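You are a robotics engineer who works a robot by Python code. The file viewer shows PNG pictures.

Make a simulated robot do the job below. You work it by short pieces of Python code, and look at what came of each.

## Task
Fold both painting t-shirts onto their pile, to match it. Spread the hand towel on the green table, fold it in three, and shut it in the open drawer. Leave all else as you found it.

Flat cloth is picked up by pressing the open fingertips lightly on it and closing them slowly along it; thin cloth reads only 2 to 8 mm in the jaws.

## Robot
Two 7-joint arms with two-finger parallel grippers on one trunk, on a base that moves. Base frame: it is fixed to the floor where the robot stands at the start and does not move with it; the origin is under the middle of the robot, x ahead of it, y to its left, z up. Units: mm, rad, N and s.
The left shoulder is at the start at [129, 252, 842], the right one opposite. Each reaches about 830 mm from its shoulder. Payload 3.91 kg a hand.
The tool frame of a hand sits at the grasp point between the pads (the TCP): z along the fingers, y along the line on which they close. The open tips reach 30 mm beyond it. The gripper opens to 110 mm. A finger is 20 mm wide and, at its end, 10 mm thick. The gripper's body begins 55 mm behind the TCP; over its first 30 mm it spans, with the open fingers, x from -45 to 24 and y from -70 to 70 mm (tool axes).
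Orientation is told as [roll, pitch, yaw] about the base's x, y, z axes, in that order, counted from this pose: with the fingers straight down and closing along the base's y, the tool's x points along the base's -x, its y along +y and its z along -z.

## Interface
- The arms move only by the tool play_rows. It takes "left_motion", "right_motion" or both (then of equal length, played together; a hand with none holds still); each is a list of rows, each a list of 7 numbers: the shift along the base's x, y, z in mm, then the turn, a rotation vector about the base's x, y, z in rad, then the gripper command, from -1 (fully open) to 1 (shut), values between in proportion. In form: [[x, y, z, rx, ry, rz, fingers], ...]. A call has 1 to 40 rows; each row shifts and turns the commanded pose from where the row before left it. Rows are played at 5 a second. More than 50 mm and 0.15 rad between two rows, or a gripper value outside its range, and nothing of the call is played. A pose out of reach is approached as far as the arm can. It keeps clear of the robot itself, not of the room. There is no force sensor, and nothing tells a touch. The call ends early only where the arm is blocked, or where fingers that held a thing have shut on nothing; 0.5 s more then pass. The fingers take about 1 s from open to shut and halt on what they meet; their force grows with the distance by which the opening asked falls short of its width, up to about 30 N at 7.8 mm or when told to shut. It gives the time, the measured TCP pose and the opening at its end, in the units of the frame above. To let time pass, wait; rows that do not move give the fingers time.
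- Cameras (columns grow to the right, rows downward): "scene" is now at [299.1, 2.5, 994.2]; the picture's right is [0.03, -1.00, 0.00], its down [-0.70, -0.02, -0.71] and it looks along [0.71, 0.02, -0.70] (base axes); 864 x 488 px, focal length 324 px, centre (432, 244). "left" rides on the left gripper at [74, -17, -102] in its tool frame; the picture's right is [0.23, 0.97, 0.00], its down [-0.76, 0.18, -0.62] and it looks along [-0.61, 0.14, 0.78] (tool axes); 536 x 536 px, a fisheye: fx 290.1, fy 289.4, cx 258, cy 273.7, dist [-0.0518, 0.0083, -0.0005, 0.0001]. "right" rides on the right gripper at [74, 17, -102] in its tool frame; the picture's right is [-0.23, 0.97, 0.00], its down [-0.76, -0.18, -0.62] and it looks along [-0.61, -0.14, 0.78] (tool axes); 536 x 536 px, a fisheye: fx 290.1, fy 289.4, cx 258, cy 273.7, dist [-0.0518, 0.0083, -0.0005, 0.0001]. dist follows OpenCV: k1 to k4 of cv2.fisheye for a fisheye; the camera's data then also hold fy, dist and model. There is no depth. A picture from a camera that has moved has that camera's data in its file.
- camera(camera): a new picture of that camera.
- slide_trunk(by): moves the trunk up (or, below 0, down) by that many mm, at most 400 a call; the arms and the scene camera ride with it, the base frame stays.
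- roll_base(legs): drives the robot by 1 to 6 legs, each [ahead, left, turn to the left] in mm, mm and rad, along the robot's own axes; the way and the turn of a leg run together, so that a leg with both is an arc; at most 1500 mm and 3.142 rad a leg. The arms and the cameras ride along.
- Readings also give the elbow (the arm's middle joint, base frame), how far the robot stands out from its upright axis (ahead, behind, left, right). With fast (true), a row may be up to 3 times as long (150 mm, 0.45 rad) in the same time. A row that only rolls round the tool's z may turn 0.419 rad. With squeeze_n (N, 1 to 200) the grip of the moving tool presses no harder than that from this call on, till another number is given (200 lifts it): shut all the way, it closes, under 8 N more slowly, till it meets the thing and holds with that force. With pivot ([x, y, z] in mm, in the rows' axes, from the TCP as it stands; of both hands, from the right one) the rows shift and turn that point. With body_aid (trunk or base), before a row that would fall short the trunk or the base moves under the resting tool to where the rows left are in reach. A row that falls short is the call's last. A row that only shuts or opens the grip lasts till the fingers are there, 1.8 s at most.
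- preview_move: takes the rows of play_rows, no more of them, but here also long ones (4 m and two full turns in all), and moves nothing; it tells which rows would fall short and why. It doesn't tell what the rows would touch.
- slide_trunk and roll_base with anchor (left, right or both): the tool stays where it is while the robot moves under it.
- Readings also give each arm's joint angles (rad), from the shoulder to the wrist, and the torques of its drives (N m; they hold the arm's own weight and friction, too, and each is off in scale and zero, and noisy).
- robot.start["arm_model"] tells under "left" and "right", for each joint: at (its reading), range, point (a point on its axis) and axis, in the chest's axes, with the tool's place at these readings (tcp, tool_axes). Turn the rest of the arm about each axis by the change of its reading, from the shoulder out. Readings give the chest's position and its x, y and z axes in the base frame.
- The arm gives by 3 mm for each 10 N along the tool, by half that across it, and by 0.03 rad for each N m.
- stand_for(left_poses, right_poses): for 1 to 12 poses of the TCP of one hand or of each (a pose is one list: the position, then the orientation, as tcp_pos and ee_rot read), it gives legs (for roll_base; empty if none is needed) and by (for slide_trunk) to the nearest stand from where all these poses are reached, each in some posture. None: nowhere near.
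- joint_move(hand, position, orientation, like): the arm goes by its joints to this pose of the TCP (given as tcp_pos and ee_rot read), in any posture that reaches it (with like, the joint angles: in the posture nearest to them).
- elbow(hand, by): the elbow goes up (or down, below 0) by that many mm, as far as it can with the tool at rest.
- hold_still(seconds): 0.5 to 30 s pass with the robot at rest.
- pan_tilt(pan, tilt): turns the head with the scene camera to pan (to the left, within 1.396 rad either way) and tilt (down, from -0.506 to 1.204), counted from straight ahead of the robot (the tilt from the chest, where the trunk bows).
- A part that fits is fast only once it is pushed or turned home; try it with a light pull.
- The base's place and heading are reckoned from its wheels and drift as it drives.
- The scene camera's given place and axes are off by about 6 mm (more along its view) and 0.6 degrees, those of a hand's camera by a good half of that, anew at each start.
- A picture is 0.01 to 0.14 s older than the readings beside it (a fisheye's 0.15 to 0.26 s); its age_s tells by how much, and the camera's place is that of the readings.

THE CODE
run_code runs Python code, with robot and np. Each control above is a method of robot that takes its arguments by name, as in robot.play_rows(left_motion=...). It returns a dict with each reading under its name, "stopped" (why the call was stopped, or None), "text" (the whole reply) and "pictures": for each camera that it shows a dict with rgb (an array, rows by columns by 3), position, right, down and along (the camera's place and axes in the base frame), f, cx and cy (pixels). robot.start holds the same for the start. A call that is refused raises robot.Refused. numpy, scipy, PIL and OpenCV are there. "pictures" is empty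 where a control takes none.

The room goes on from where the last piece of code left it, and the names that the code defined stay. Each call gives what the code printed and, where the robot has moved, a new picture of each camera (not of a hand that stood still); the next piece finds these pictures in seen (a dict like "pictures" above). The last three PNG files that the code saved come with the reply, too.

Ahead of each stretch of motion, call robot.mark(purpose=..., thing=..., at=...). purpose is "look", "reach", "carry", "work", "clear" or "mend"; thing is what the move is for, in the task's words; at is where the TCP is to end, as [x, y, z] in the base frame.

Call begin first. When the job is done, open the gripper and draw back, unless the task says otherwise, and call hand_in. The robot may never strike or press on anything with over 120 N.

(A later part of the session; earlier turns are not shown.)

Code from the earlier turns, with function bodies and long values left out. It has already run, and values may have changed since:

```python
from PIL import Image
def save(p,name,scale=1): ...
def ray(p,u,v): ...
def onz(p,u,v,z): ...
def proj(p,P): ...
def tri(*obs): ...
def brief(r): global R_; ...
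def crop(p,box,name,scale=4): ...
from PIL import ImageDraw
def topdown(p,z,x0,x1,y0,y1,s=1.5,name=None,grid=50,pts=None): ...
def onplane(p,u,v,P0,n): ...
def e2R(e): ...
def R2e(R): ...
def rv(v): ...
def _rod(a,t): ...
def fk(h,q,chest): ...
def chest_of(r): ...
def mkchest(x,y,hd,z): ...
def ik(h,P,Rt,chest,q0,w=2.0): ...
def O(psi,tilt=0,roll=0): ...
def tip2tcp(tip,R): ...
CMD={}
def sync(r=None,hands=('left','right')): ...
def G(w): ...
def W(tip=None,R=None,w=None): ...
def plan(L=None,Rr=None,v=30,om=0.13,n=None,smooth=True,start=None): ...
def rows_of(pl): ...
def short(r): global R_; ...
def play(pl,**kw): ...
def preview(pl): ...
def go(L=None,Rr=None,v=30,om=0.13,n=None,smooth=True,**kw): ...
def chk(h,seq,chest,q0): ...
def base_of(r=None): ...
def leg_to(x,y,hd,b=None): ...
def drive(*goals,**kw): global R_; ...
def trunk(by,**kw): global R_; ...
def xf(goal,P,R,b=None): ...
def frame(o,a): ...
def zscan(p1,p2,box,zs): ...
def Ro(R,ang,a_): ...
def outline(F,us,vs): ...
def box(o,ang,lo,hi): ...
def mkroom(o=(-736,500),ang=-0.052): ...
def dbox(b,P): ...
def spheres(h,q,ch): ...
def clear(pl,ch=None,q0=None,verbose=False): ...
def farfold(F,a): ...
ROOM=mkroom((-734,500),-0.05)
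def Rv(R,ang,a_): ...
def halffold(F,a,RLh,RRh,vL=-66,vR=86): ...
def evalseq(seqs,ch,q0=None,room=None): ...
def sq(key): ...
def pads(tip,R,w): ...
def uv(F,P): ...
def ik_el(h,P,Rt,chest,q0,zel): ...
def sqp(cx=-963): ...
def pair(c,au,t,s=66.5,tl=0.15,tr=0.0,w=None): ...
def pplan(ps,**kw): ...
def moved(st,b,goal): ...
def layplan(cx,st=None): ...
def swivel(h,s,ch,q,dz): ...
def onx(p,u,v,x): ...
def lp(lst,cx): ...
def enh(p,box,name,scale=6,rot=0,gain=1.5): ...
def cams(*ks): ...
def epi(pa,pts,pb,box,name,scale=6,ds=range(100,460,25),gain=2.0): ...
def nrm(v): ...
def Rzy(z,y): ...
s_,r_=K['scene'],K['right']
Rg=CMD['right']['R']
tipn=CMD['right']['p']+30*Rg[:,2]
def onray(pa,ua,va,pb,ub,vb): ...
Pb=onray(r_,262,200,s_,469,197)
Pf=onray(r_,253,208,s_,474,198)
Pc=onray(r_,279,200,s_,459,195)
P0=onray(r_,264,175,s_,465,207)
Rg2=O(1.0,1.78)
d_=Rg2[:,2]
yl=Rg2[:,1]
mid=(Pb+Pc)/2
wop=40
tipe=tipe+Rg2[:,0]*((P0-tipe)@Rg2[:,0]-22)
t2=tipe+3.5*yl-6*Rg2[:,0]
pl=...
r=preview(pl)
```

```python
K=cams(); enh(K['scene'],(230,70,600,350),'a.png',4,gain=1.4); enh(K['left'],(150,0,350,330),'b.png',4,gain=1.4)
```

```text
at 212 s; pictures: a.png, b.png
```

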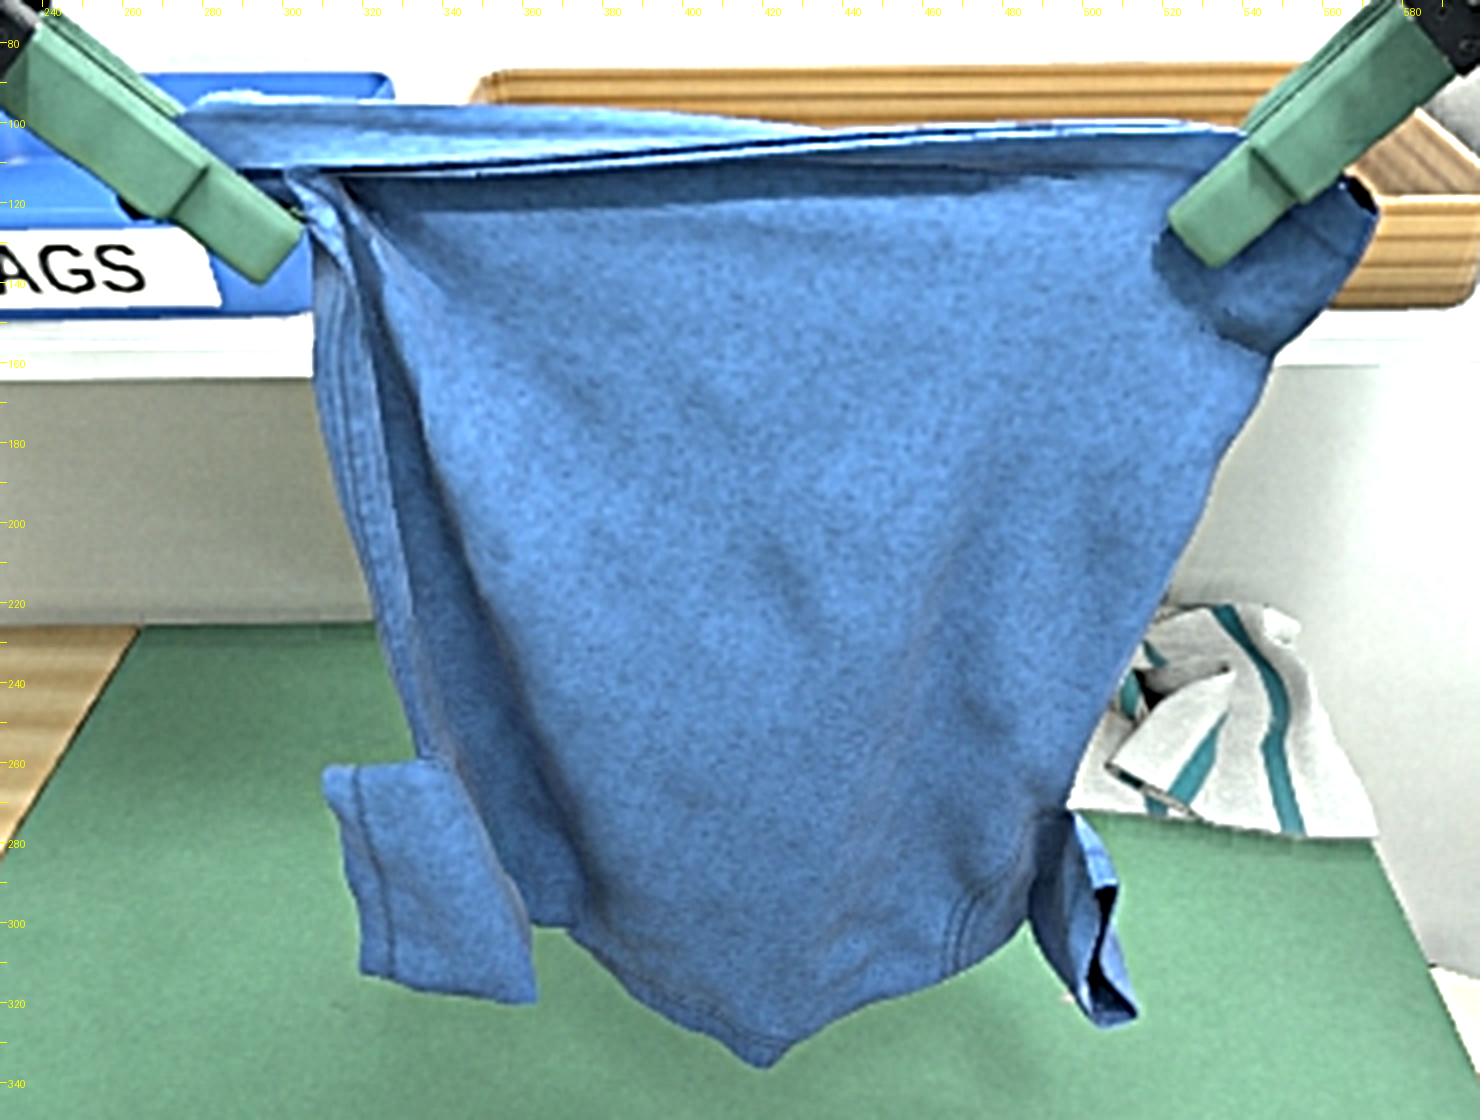

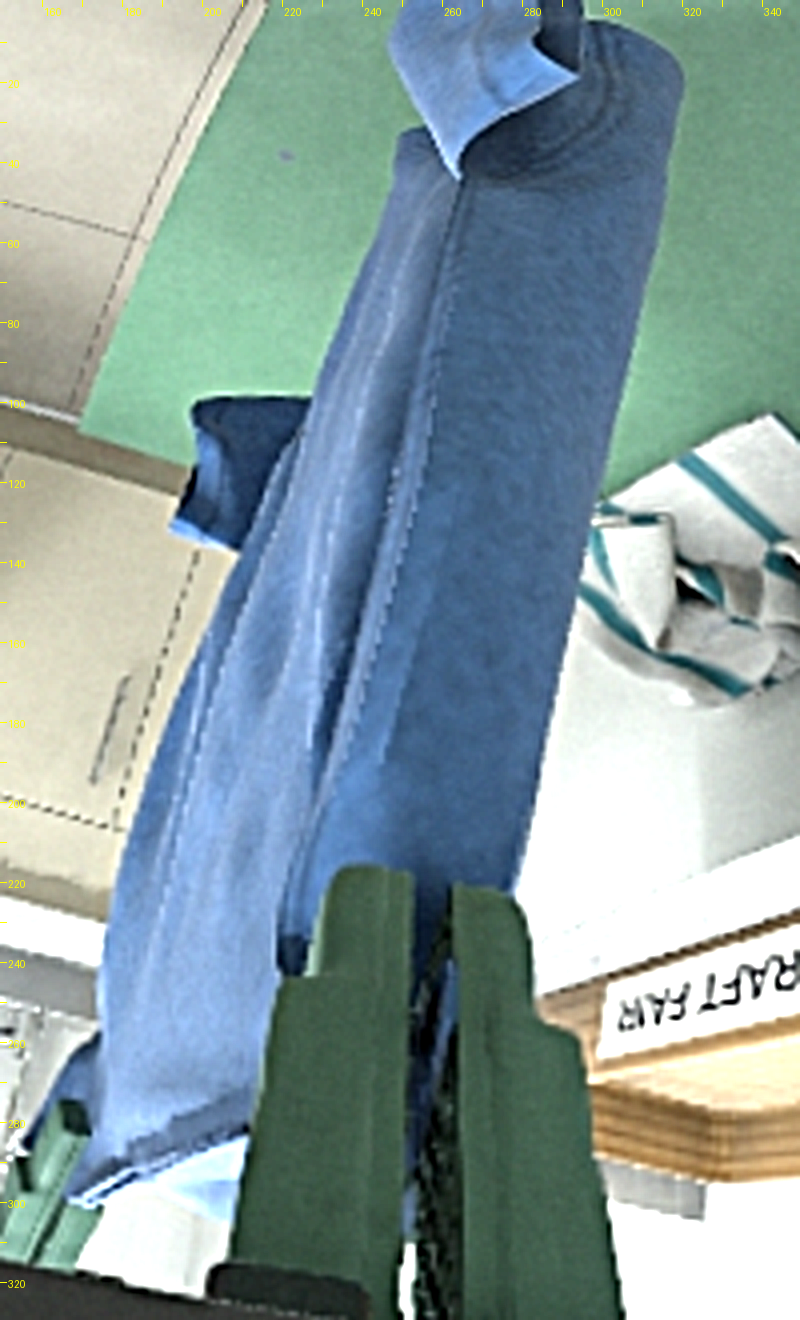

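```python
robot.mark(purpose="work",thing="blue painting t-shirt",at=[-280,895,820])
drive((-430,-115,1.52))
trunk(-100)
at=-0.05; Ft=frame((-425,0),at)    # x along the table, y away from me
b=base_of()
def hem(y,z,tilt,s,lean=0,w=None):
    return W(Ft(-s,y,z),Ro(O(at,tilt),lean,at),w),W(Ft(s,y,z),Ro(O(np.pi+at,tilt),lean,at),w)
print([uv(Ft,CMD[h]['p']+30*CMD[h]['R'][:,2]) for h in CMD])
pl=pplan([hem(425,1000,0.45,134),hem(420,825,0.2,138)],v=30)
qe=clear(pl); preview(pl)
end={h:dict(p=pl[h][-1][0],R=pl[h][-1][1],w=0) for h in pl}
goal=(-412,250,1.52); st=moved(end,base_of(),goal); ch=mkchest(*goal,R_['chest position'][2])
pl2=pplan([hem(850,810,0.2,138),hem(895,785,0.15,138,-0.15),hem(950,783,0.15,138,0)],v=25,start=st)
for dz in (0,-50):
    q0={h:swivel(h,st[h],ch,qe[h],dz) for h in st}; print(dz); clear(pl2,ch,q0)
```

```text
t=214.8
  left tip [-558.   429.  1250.1] open 3.6 err [0. 0. 0.] rot 0.000 elbow [-876.  216. 1241.] q [1.97, 0.74, -1.01, 1.56, 1.9, -1.51, -0.34]
  right tip [-296.2  415.3 1251.3] open 2.6 err [0. 0. 0.] rot 0.000 elbow [ -41.  220. 1181.] q [1.74, 0.43, -0.55, 1.52, 1.58, -1.84, -0.3] 
  base [-431.4, -109.1, 1.518] chest [-434.5, -88.0, 1211.8]
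t=216.6
  left tip [-556.3  428.3 1150.3] open 3.6 err [0. 0. 0.] rot 0.000 elbow [-841.  268. 1076.] q [1.94, 0.59, -0.57, 1.67, 1.69, -1.79, -0.2]
  right tip [-297.1  414.4 1153.3] open 2.6 err [0. 0. 0.] rot 0.000 elbow [ -45.  252. 1064.] q [1.9, 0.41, -0.47, 1.62, 1.58, -1.92, -0.21] 
  base [-431.5, -109.2, 1.518] chest [-432.5, -56.4, 1106.4]
[array([-152.6,  421.2]), array([107. , 420.3])]
left ik err 0.0 end q [1.57, 0.55, -1.01, 1.7, 1.26, -1.71, -0.59] elbow [-822.  246.  962.] {}
right ik err 0.0 end q [1.47, 0.51, -0.86, 1.7, 1.18, -1.8, -0.64] elbow [-25. 197. 937.] {}
arm-arm (234, 'body', 'body', 11)
preview(12 rows): every row is in reach
0
left ik err 0.1 end q [1.81, 0.03, -1.17, 0.34, 1.28, -1.45, -1.3] elbow [-624.  660. 1037.] {'shelf': (18, 'wrist', 0), 'wall': (21, 'body', 8)}
right ik err 0.1 end q [1.8, 0.0, -1.06, 0.31, 1.16, -1.46, -1.31] elbow [-165.  636. 1037.] {'shelf': (18, 'wrist', 0), 'wall': (21, 'body', 8)}
arm-arm (223, 'body', 'body', 8)
-50
left ik err 0.1 end q [1.78, 0.01, -0.94, 0.34, 1.04, -1.49, -1.31] elbow [-621.  659. 1032.] {'shelf': (18, 'wrist', 0), 'wall': (21, 'body', 8)}
right ik err 0.1 end q [1.77, -0.02, -0.8, 0.31, 0.91, -1.5, -1.34] elbow [-169.  636. 1033.] {'shelf': (18, 'wrist', 0), 'wall': (21, 'body', 8)}
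arm-arm (223, 'body', 'body', 8)
at 217 s; pictures: scene, right, left
```

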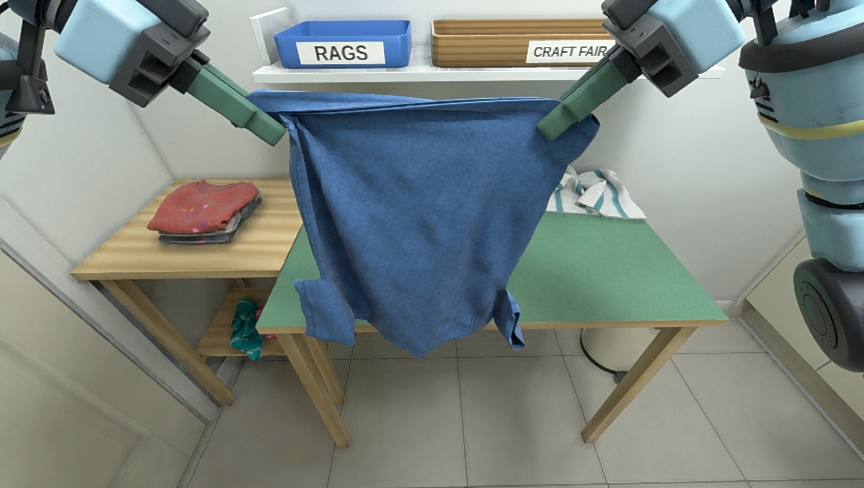

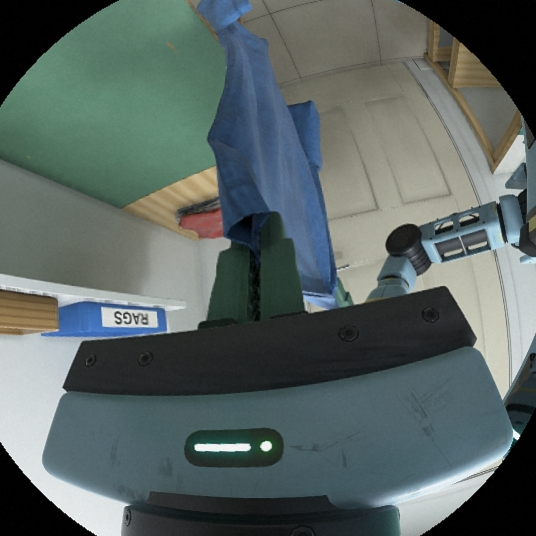

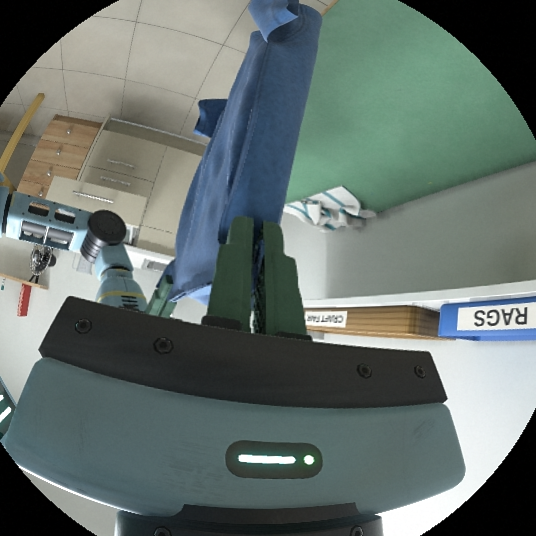

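```python
pl=pplan([hem(423,1000,0.45,133),hem(420,803,0.22,137)],v=30)
r=preview(pl)
if 'every row is in reach' in r['text']:
    play(pl)
    print(R_['left_elbow'],R_['right_elbow'])
    drive((-420,90,1.52))
```

```text
preview(13 rows): every row is in reach
t=221.6
  left tip [-541.   426.7  802.7] open 3.6 err [-0.2  0.4 -0.3] rot 0.008 elbow [-828.  242.  959.] q [1.56, 0.57, -1.06, 1.68, 1.27, -1.62, -0.6]
  right tip [-267.3  413.6  802.7] open 2.6 err [ 0.2  0.7 -0.4] rot 0.016 elbow [  1. 196. 966.] q [1.57, 0.61, -1.08, 1.69, 1.29, -1.58, -0.62] 
  base [-431.5, -109.2, 1.518] chest [-432.6, -56.5, 1107.0] left joints allow a turn about the tool's z of: [2.443, -3.84] right joints allow a turn about the tool's z of: [3.84, -2.443]
[-827.9, 241.8, 959.0] [0.9, 195.8, 965.9]
t=223.6
  left tip [-532.3  627.5  802.9] open 3.6 err [0. 0. 0.] rot 0.000 elbow [-819.  441.  960.] q [1.56, 0.57, -1.06, 1.68, 1.27, -1.62, -0.61]
  right tip [-258.4  614.4  802.6] open 2.6 err [0. 0. 0.] rot 0.000 elbow [ 10. 397. 966.] q [1.57, 0.61, -1.08, 1.69, 1.29, -1.58, -0.62] 
  base [-426.3, 88.4, 1.522] chest [-422.8, 144.2, 1106.9]
at 224 s; pictures: scene, right, left
```

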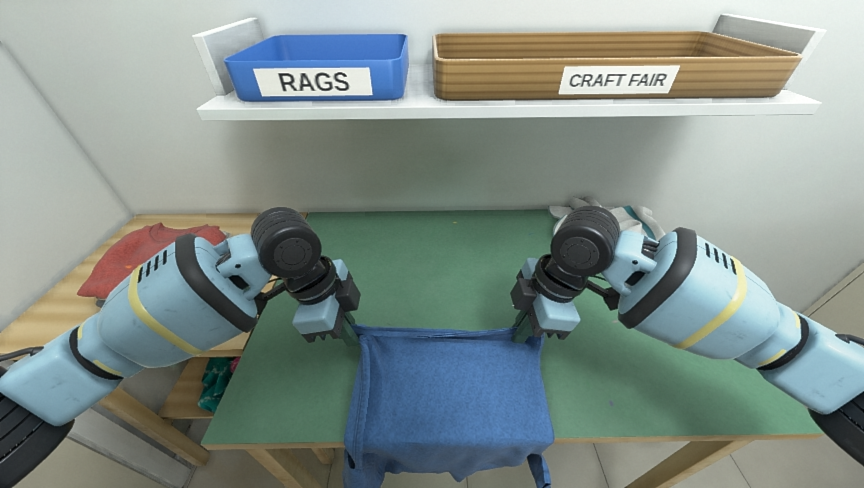

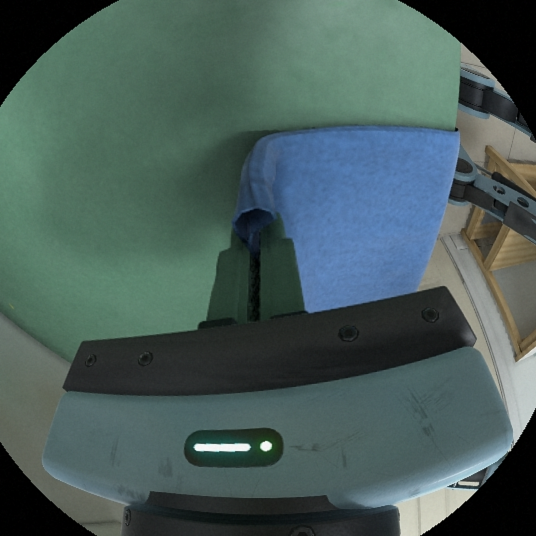

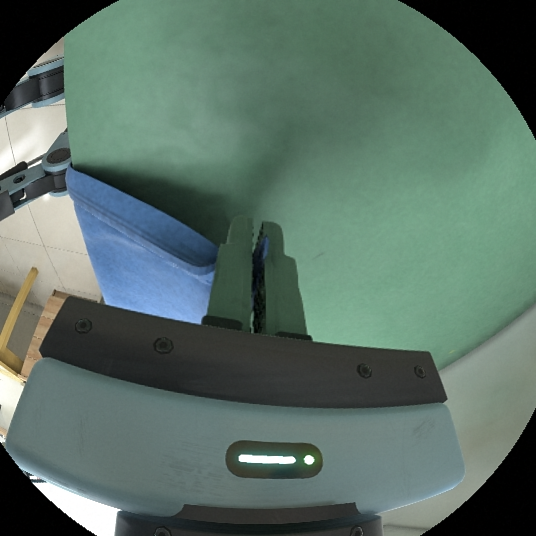

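```python
drive((-416,250,1.52))
pl=pplan([hem(850,795,0.2,137),hem(893,787,0.18,137)],v=22)
clear(pl); r=preview(pl)
if 'every row is in reach' in r['text']:
    play(pl); K=cams()
    topdown(K['scene'],767,-720,-80,420,1000,2.2,'a.png');
```

```text
t=227.9
  left tip [-523.4  786.5  803. ] open 3.6 err [0. 0. 0.] rot 0.000 elbow [-810.  600.  959.] q [1.56, 0.57, -1.06, 1.68, 1.27, -1.62, -0.61]
  right tip [-251.1  774.   804.1] open 2.6 err [0. 0. 0.] rot 0.000 elbow [ 19. 558. 966.] q [1.57, 0.61, -1.08, 1.69, 1.3, -1.58, -0.62] 
  base [-418.4, 248.6, 1.523] chest [-413.4, 303.7, 1107.2]
left ik err 0.0 end q [1.71, 0.31, -1.1, 1.04, 1.23, -1.56, -0.95] elbow [-726.  643.  989.] {'shelf': (38, 'wrist', 0)}
right ik err 0.0 end q [1.72, 0.34, -1.13, 1.06, 1.26, -1.55, -0.95] elbow [-61. 610. 992.] {'shelf': (38, 'wrist', 0)}
arm-arm (227, 'body', 'body', 5)
preview(6 rows): every row is in reach
t=229.9
  left tip [-515.8  898.4  787.5] open 3.6 err [ 1.2 -0.4  0.5] rot 0.008 elbow [-725.  642.  986.] q [1.7, 0.31, -1.08, 1.04, 1.22, -1.57, -0.95]
  right tip [-245.1  884.   788.9] open 2.6 err [-1.2 -0.9  1.9] rot 0.011 elbow [-61. 610. 989.] q [1.71, 0.34, -1.1, 1.06, 1.25, -1.56, -0.95] 
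  base [-418.4, 249.1, 1.523] chest [-413.3, 303.6, 1107.2] left joints allow a turn about the tool's z of: [2.094, -4.538] right joints allow a turn about the tool's z of: [4.538, -2.094]
at 230 s; pictures: scene, right, left, a.png
```

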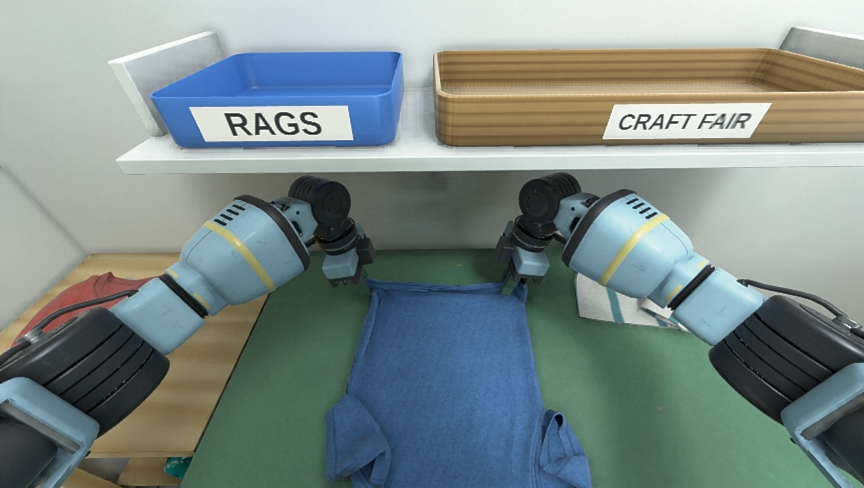

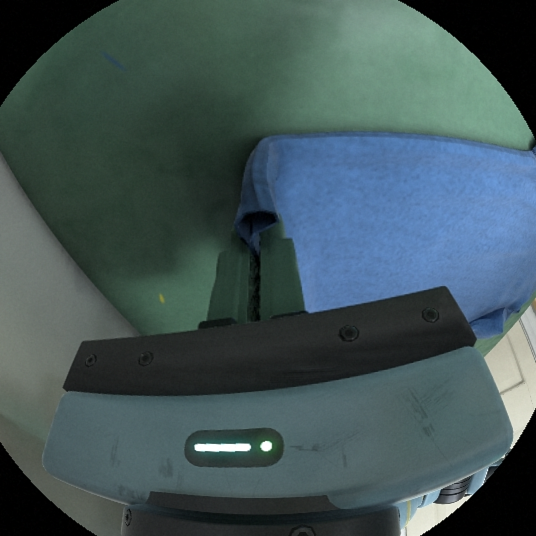

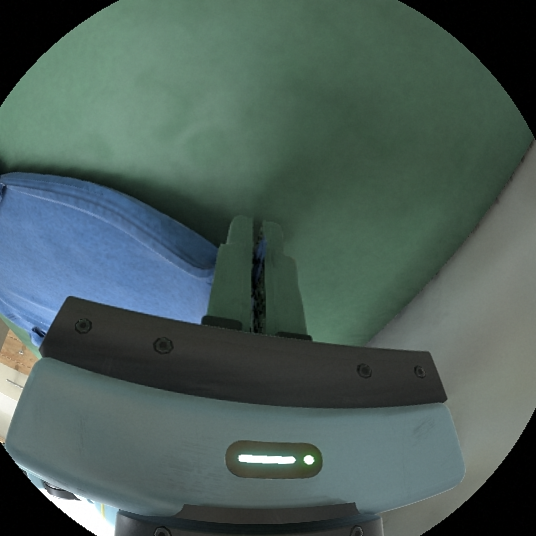

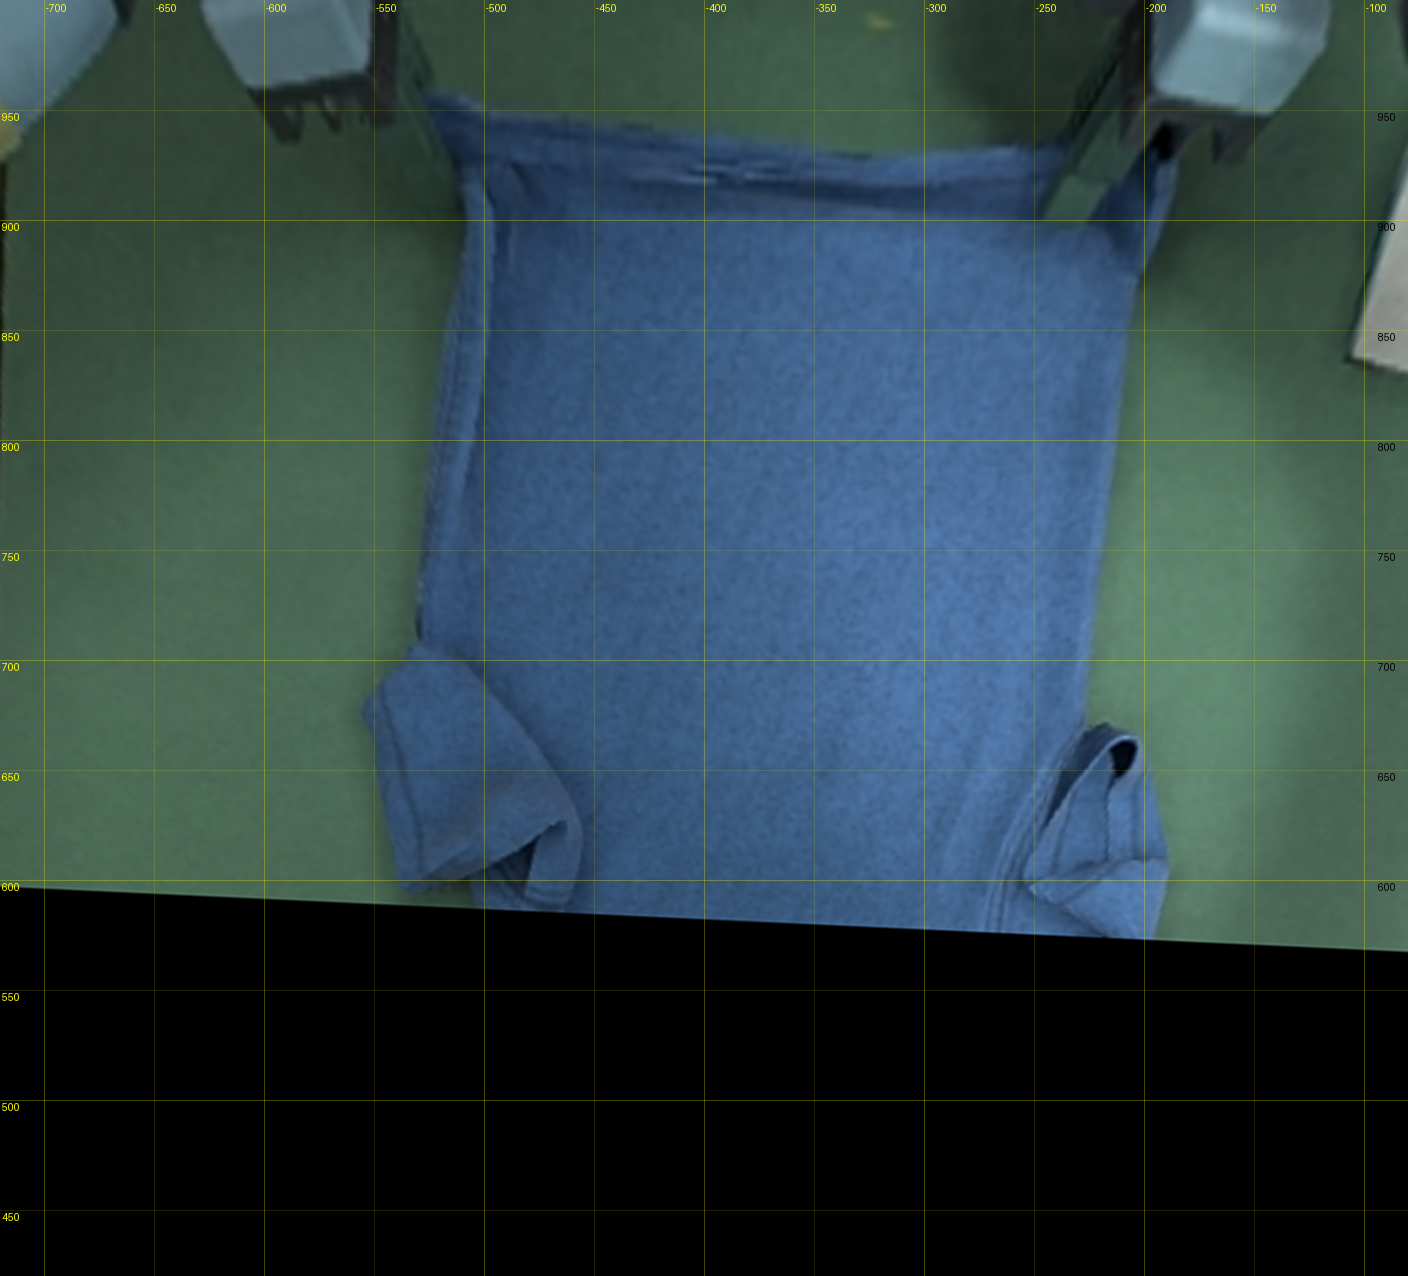

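```python
r=robot.pan_tilt(pan=0.0,tilt=0.98); short(r)
K=cams('scene'); topdown(K['scene'],767,-720,-80,400,1000,2.2,'a.png');
```

```text
t=231.1
  left tip [-516.3  898.9  787.5] open 3.6 err [0.7 0.1 0.5] rot 0.008 elbow [-725.  642.  986.] q [1.7, 0.31, -1.08, 1.04, 1.22, -1.56, -0.95]
  right tip [-245.   884.   788.9] open 2.6 err [-1.1 -0.9  1.9] rot 0.011 elbow [-61. 609. 989.] q [1.71, 0.34, -1.1, 1.06, 1.25, -1.56, -0.95] 
  base [-418.4, 249.0, 1.523] chest [-413.4, 303.5, 1107.2]
at 231 s; pictures: scene, a.png
```

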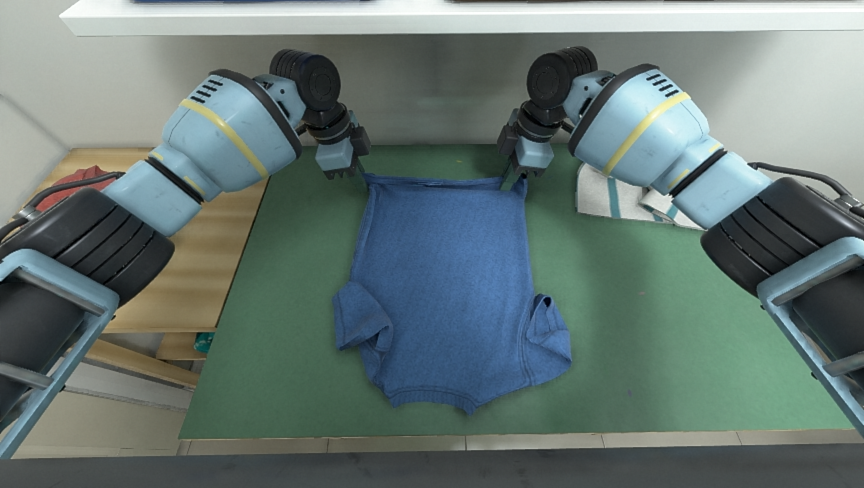

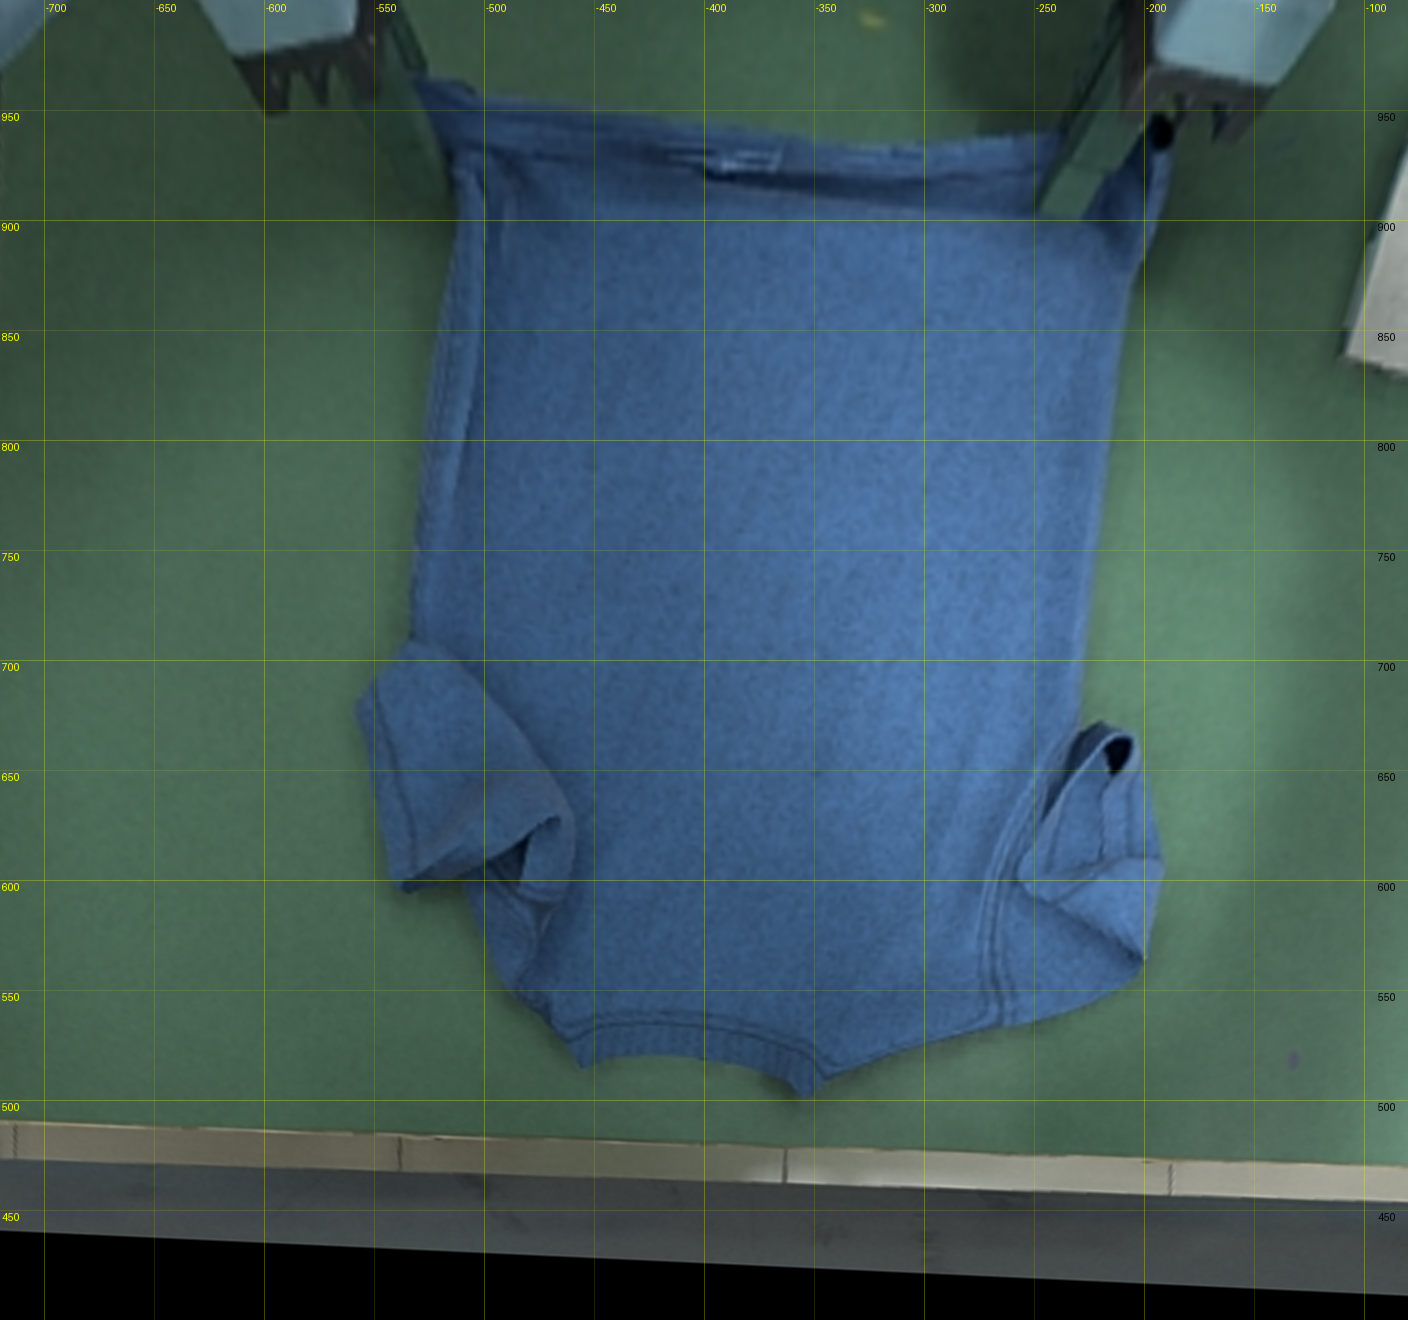

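```python
robot.mark(purpose="clear",thing="blue painting t-shirt",at=[-540,940,840])
pl=pplan([hem(895,776,0.18,136,-0.15),hem(895,775,0.18,136,-0.15,w=22),hem(920,774,0.18,141,-0.08),hem(944,775,0.2,148,0.03),hem(935,808,0.25,165,0.15,w=44)],v=11,om=0.08,n=[2,1,None,None,3])
clear(pl); r=preview(pl)
if 'every row is in reach' in r['text']:
    play(pl); K=cams()
    topdown(K['scene'],767,-720,-80,420,1020,2.2,'a.png');
```

```text
left ik err 0.0 end q [1.72, 0.36, -1.05, 1.01, 1.21, -1.44, -1.07] elbow [-743.  641.  995.] {'shelf': (31, 'fore', 11), 'wall': (30, 'body', 8)}
right ik err 0.0 end q [1.73, 0.39, -1.07, 1.03, 1.24, -1.43, -1.07] elbow [-44. 606. 998.] {'shelf': (30, 'fore', 11), 'wall': (30, 'body', 8)}
arm-arm (225, 'body', 'body', 1)
preview(12 rows): every row is in reach
t=234.1
  left tip [-543.5  941.6  808.3] open 44.6 err [-0.3 -0.5  0.4] rot 0.004 elbow [-745.  641.  998.] q [1.73, 0.37, -1.07, 1.02, 1.23, -1.43, -1.06]
  right tip [-213.3  925.3  808.1] open 43.6 err [ 0.2 -0.4  0.1] rot 0.005 elbow [ -41.  605. 1000.] q [1.74, 0.4, -1.09, 1.04, 1.26, -1.42, -1.06] 
  base [-418.4, 249.1, 1.523] chest [-413.3, 303.7, 1107.4] left joints allow a turn about the tool's z of: [1.92, -4.189] right joints allow a turn about the tool's z of: [4.189, -1.92]
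at 234 s; pictures: scene, right, left, a.png
```

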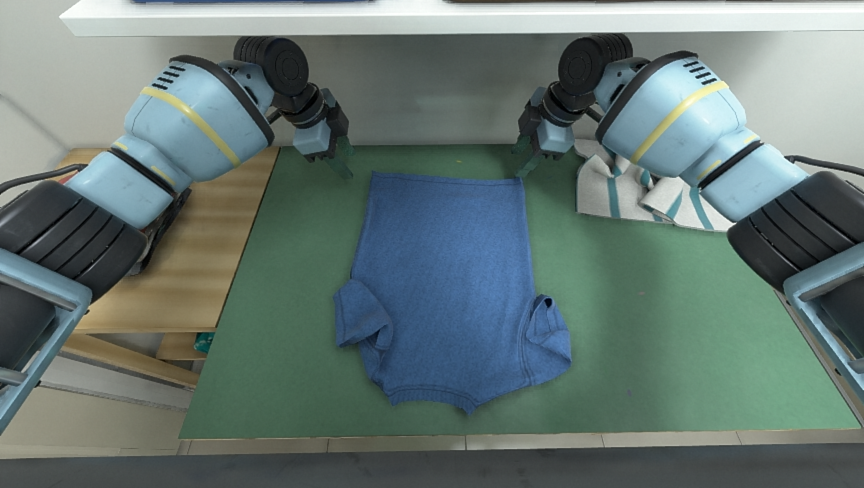

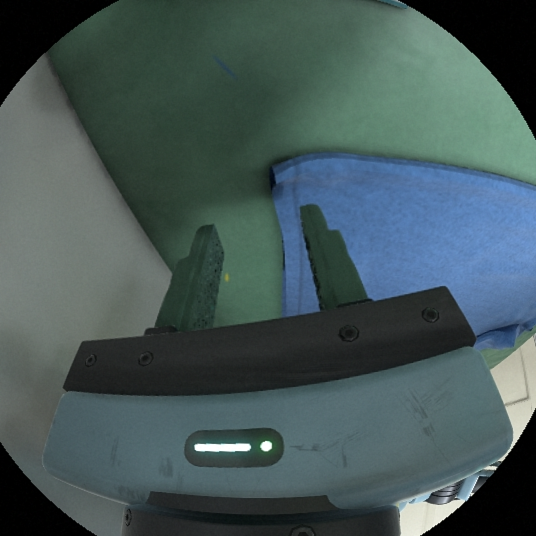

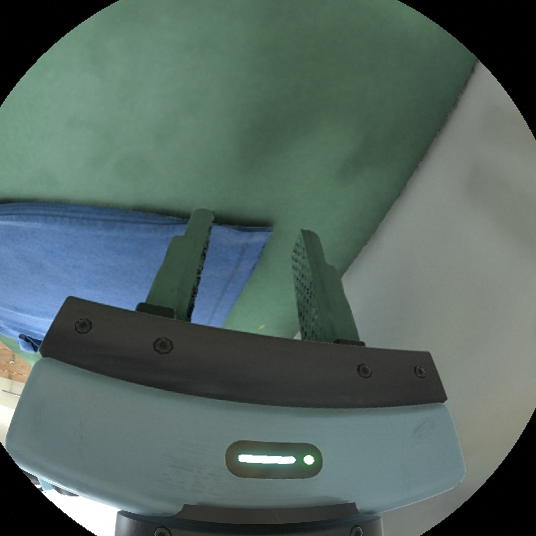

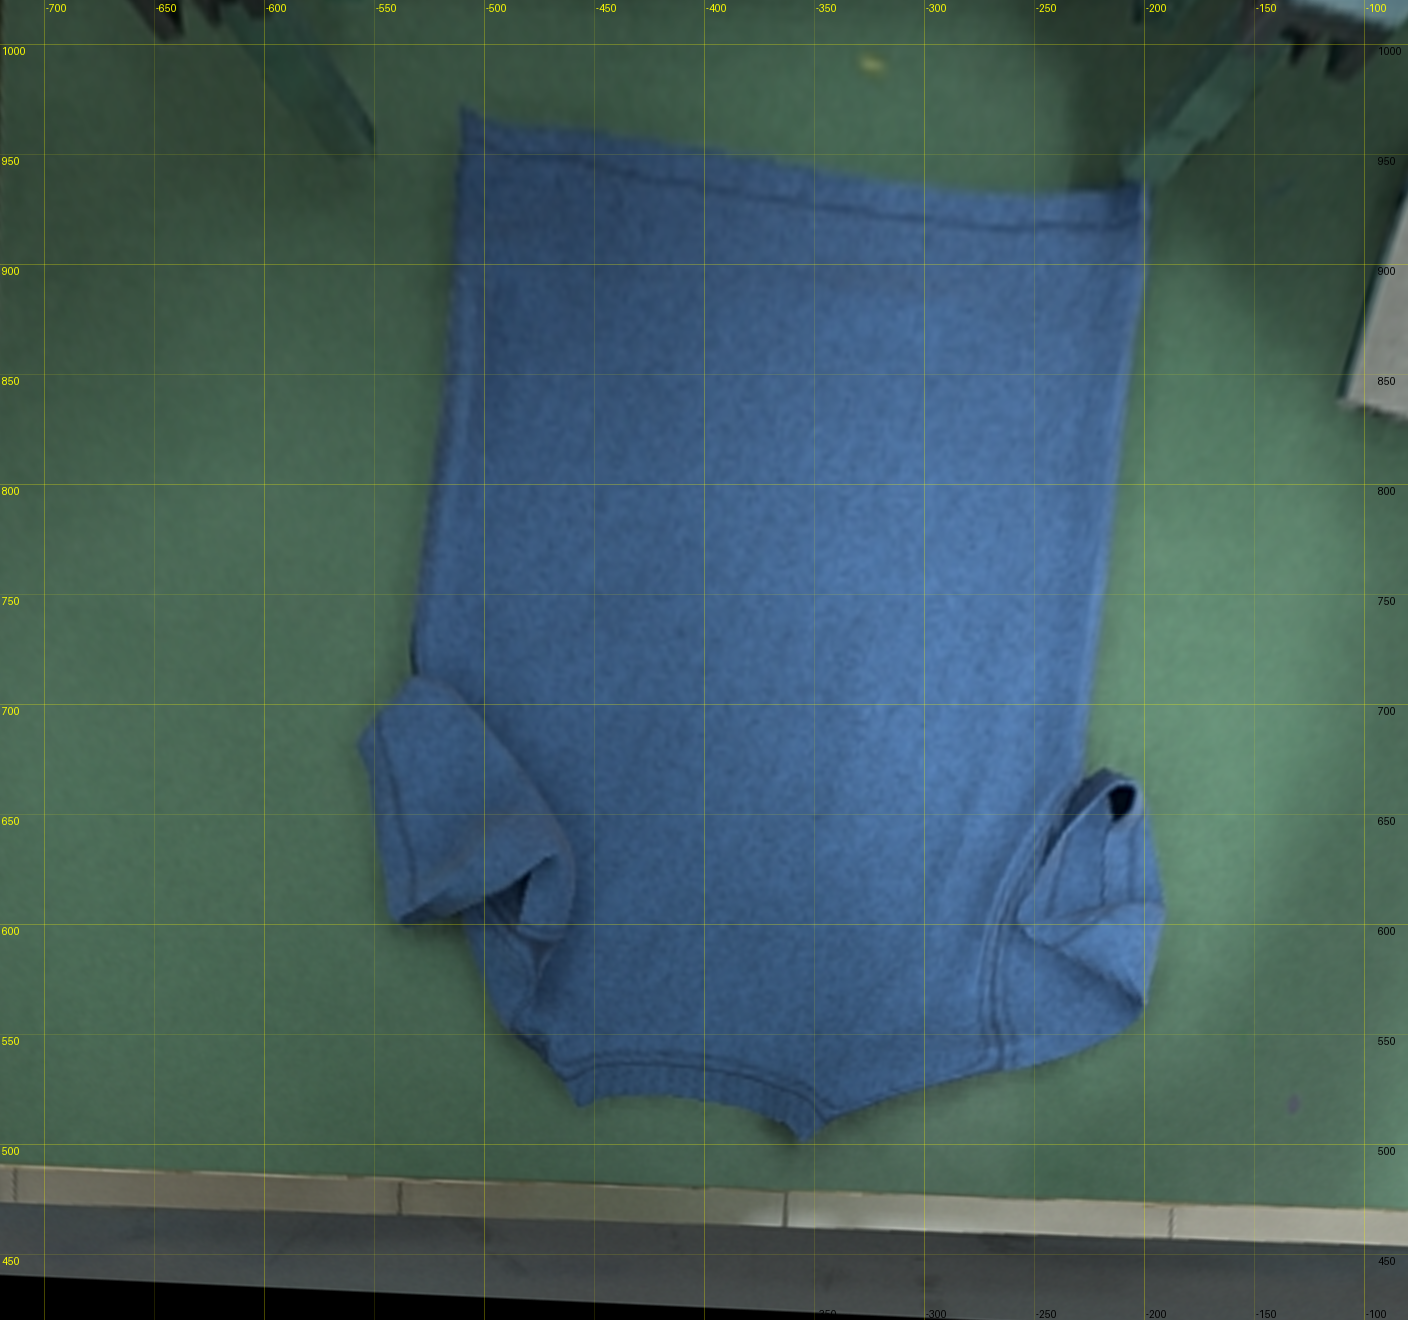

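```python
import inspect,time
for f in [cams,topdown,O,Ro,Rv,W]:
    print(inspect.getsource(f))
P=cams('scene','left','right')
print(type(P))
```

```text
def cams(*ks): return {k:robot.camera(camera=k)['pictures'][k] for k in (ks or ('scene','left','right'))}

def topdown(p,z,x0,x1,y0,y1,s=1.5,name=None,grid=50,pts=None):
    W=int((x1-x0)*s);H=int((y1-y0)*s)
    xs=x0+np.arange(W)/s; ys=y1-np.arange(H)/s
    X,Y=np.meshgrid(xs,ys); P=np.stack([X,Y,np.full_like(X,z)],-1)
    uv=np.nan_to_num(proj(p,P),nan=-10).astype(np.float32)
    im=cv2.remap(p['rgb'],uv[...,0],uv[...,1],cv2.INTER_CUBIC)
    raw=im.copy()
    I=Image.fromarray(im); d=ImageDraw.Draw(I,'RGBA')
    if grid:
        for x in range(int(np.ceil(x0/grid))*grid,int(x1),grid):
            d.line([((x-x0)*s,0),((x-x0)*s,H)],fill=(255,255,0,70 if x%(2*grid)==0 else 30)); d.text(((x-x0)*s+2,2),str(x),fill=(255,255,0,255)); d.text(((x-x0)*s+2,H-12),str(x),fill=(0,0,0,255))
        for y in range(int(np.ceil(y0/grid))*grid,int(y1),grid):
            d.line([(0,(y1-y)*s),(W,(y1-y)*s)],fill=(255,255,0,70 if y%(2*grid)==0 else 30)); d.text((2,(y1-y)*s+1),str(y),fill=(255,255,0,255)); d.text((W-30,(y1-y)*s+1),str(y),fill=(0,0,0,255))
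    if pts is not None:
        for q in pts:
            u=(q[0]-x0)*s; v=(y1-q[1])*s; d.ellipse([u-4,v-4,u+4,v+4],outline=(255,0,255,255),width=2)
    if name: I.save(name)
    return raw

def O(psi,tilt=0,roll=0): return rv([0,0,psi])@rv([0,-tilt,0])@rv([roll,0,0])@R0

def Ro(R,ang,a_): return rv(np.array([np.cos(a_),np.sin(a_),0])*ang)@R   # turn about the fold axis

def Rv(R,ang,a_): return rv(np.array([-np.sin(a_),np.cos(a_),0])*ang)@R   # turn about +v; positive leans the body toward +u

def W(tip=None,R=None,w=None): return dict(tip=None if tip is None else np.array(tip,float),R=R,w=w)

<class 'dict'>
at 234 s; pictures: none, as the robot has not moved
```

```python
p=P['scene']
Image.fromarray(p['rgb']).save('s.png')
topdown(p,767,-700,-50,430,1050,1.7,'td.png')
Image.fromarray(np.hstack([P['left']['rgb'],P['right']['rgb']])).save('h.png')
print(p['position'])
```

```text
[-406.4  452.1 1251. ]
at 234 s; pictures: s.png, td.png, h.png
```

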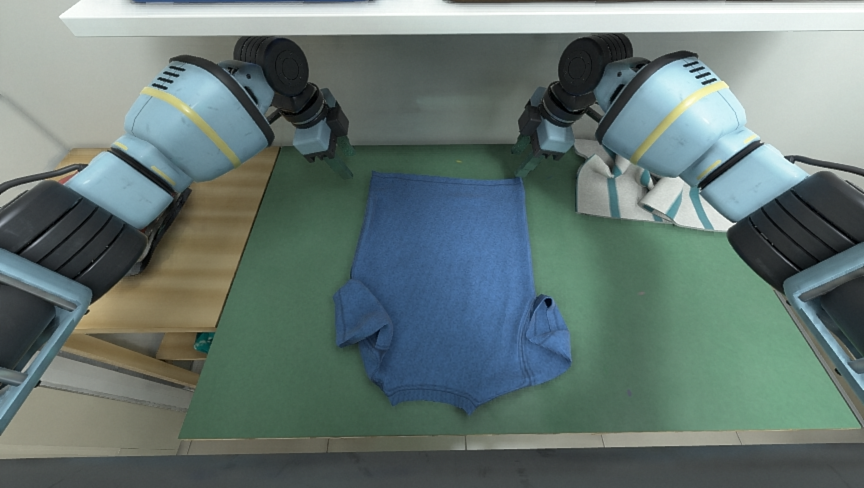

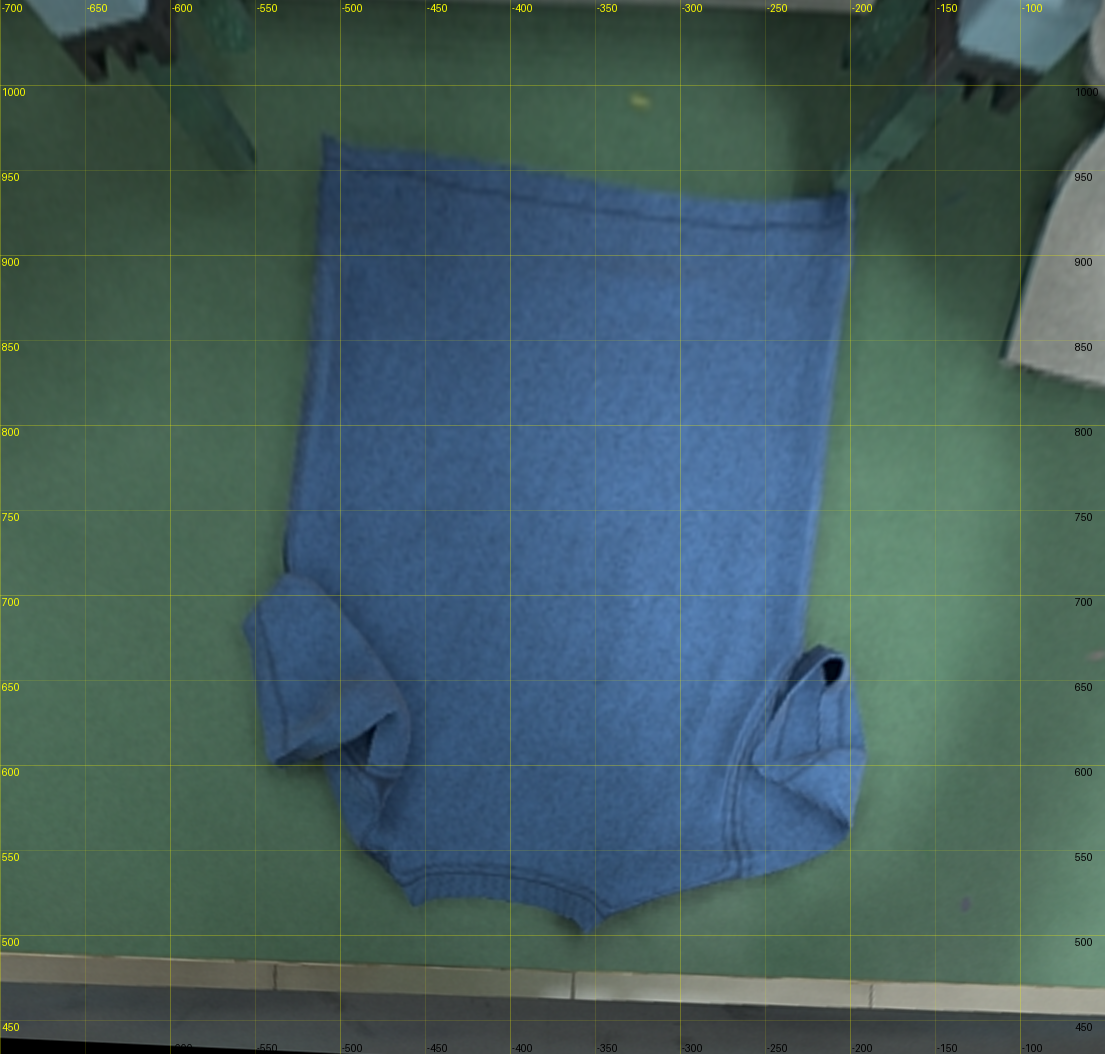

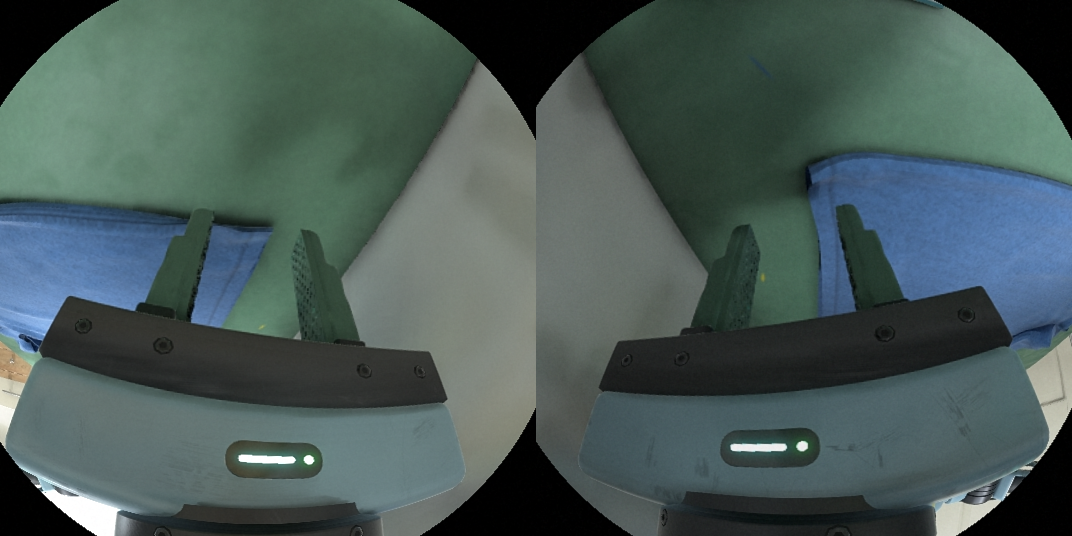

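```python
enh(p,(320,260,440,420),'a.png',7,gain=1.4)
enh(p,(480,270,590,420),'b.png',7,gain=1.3)
print(ROOM)
```

```text
{'shelf': (array([-734.,  500.,    0.]), array([[ 1.,  0.,  0.],
       [-0.,  1., -0.],
       [-0.,  0.,  1.]]), array([  -5.,  295., 1107.]), array([ 915.,  570., 1200.])), 'wall': (array([-734.,  500.,    0.]), array([[ 1.,  0.,  0.],
       [-0.,  1., -0.],
       [-0.,  0.,  1.]]), array([-600.,  568.,    0.]), array([2500.,  700., 2500.])), 'lwall': (array([-734.,  500.,    0.]), array([[ 1.,  0.,  0.],
       [-0.,  1., -0.],
       [-0.,  0.,  1.]]), array([ -600., -1500.,     0.]), array([-478.,  600., 2500.])), 'handle': (array([-734.,  500.,    0.]), array([[ 1.,  0.,  0.],
       [-0.,  1., -0.],
       [-0.,  0.,  1.]]), array([-520.,  -90.,  970.]), array([-455.,   90., 1050.])), 'table': (array([-734.,  500.,    0.]), array([[ 1.,  0.,  0.],
       [-0.,  1., -0.],
       [-0.,  0.,  1.]]), array([  0.,   0., 740.]), array([895., 570., 764.])), 'side': (array([-734.,  500.,    0.]), array([[ 1.,  0.,  0.],
       [-0.,  1., -0.],
       [-0.,  0.,  1.]]), array([-470.,  148.,  740.]), array([  0., 570., 764.]))}
at 234 s; pictures: a.png, b.png
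```

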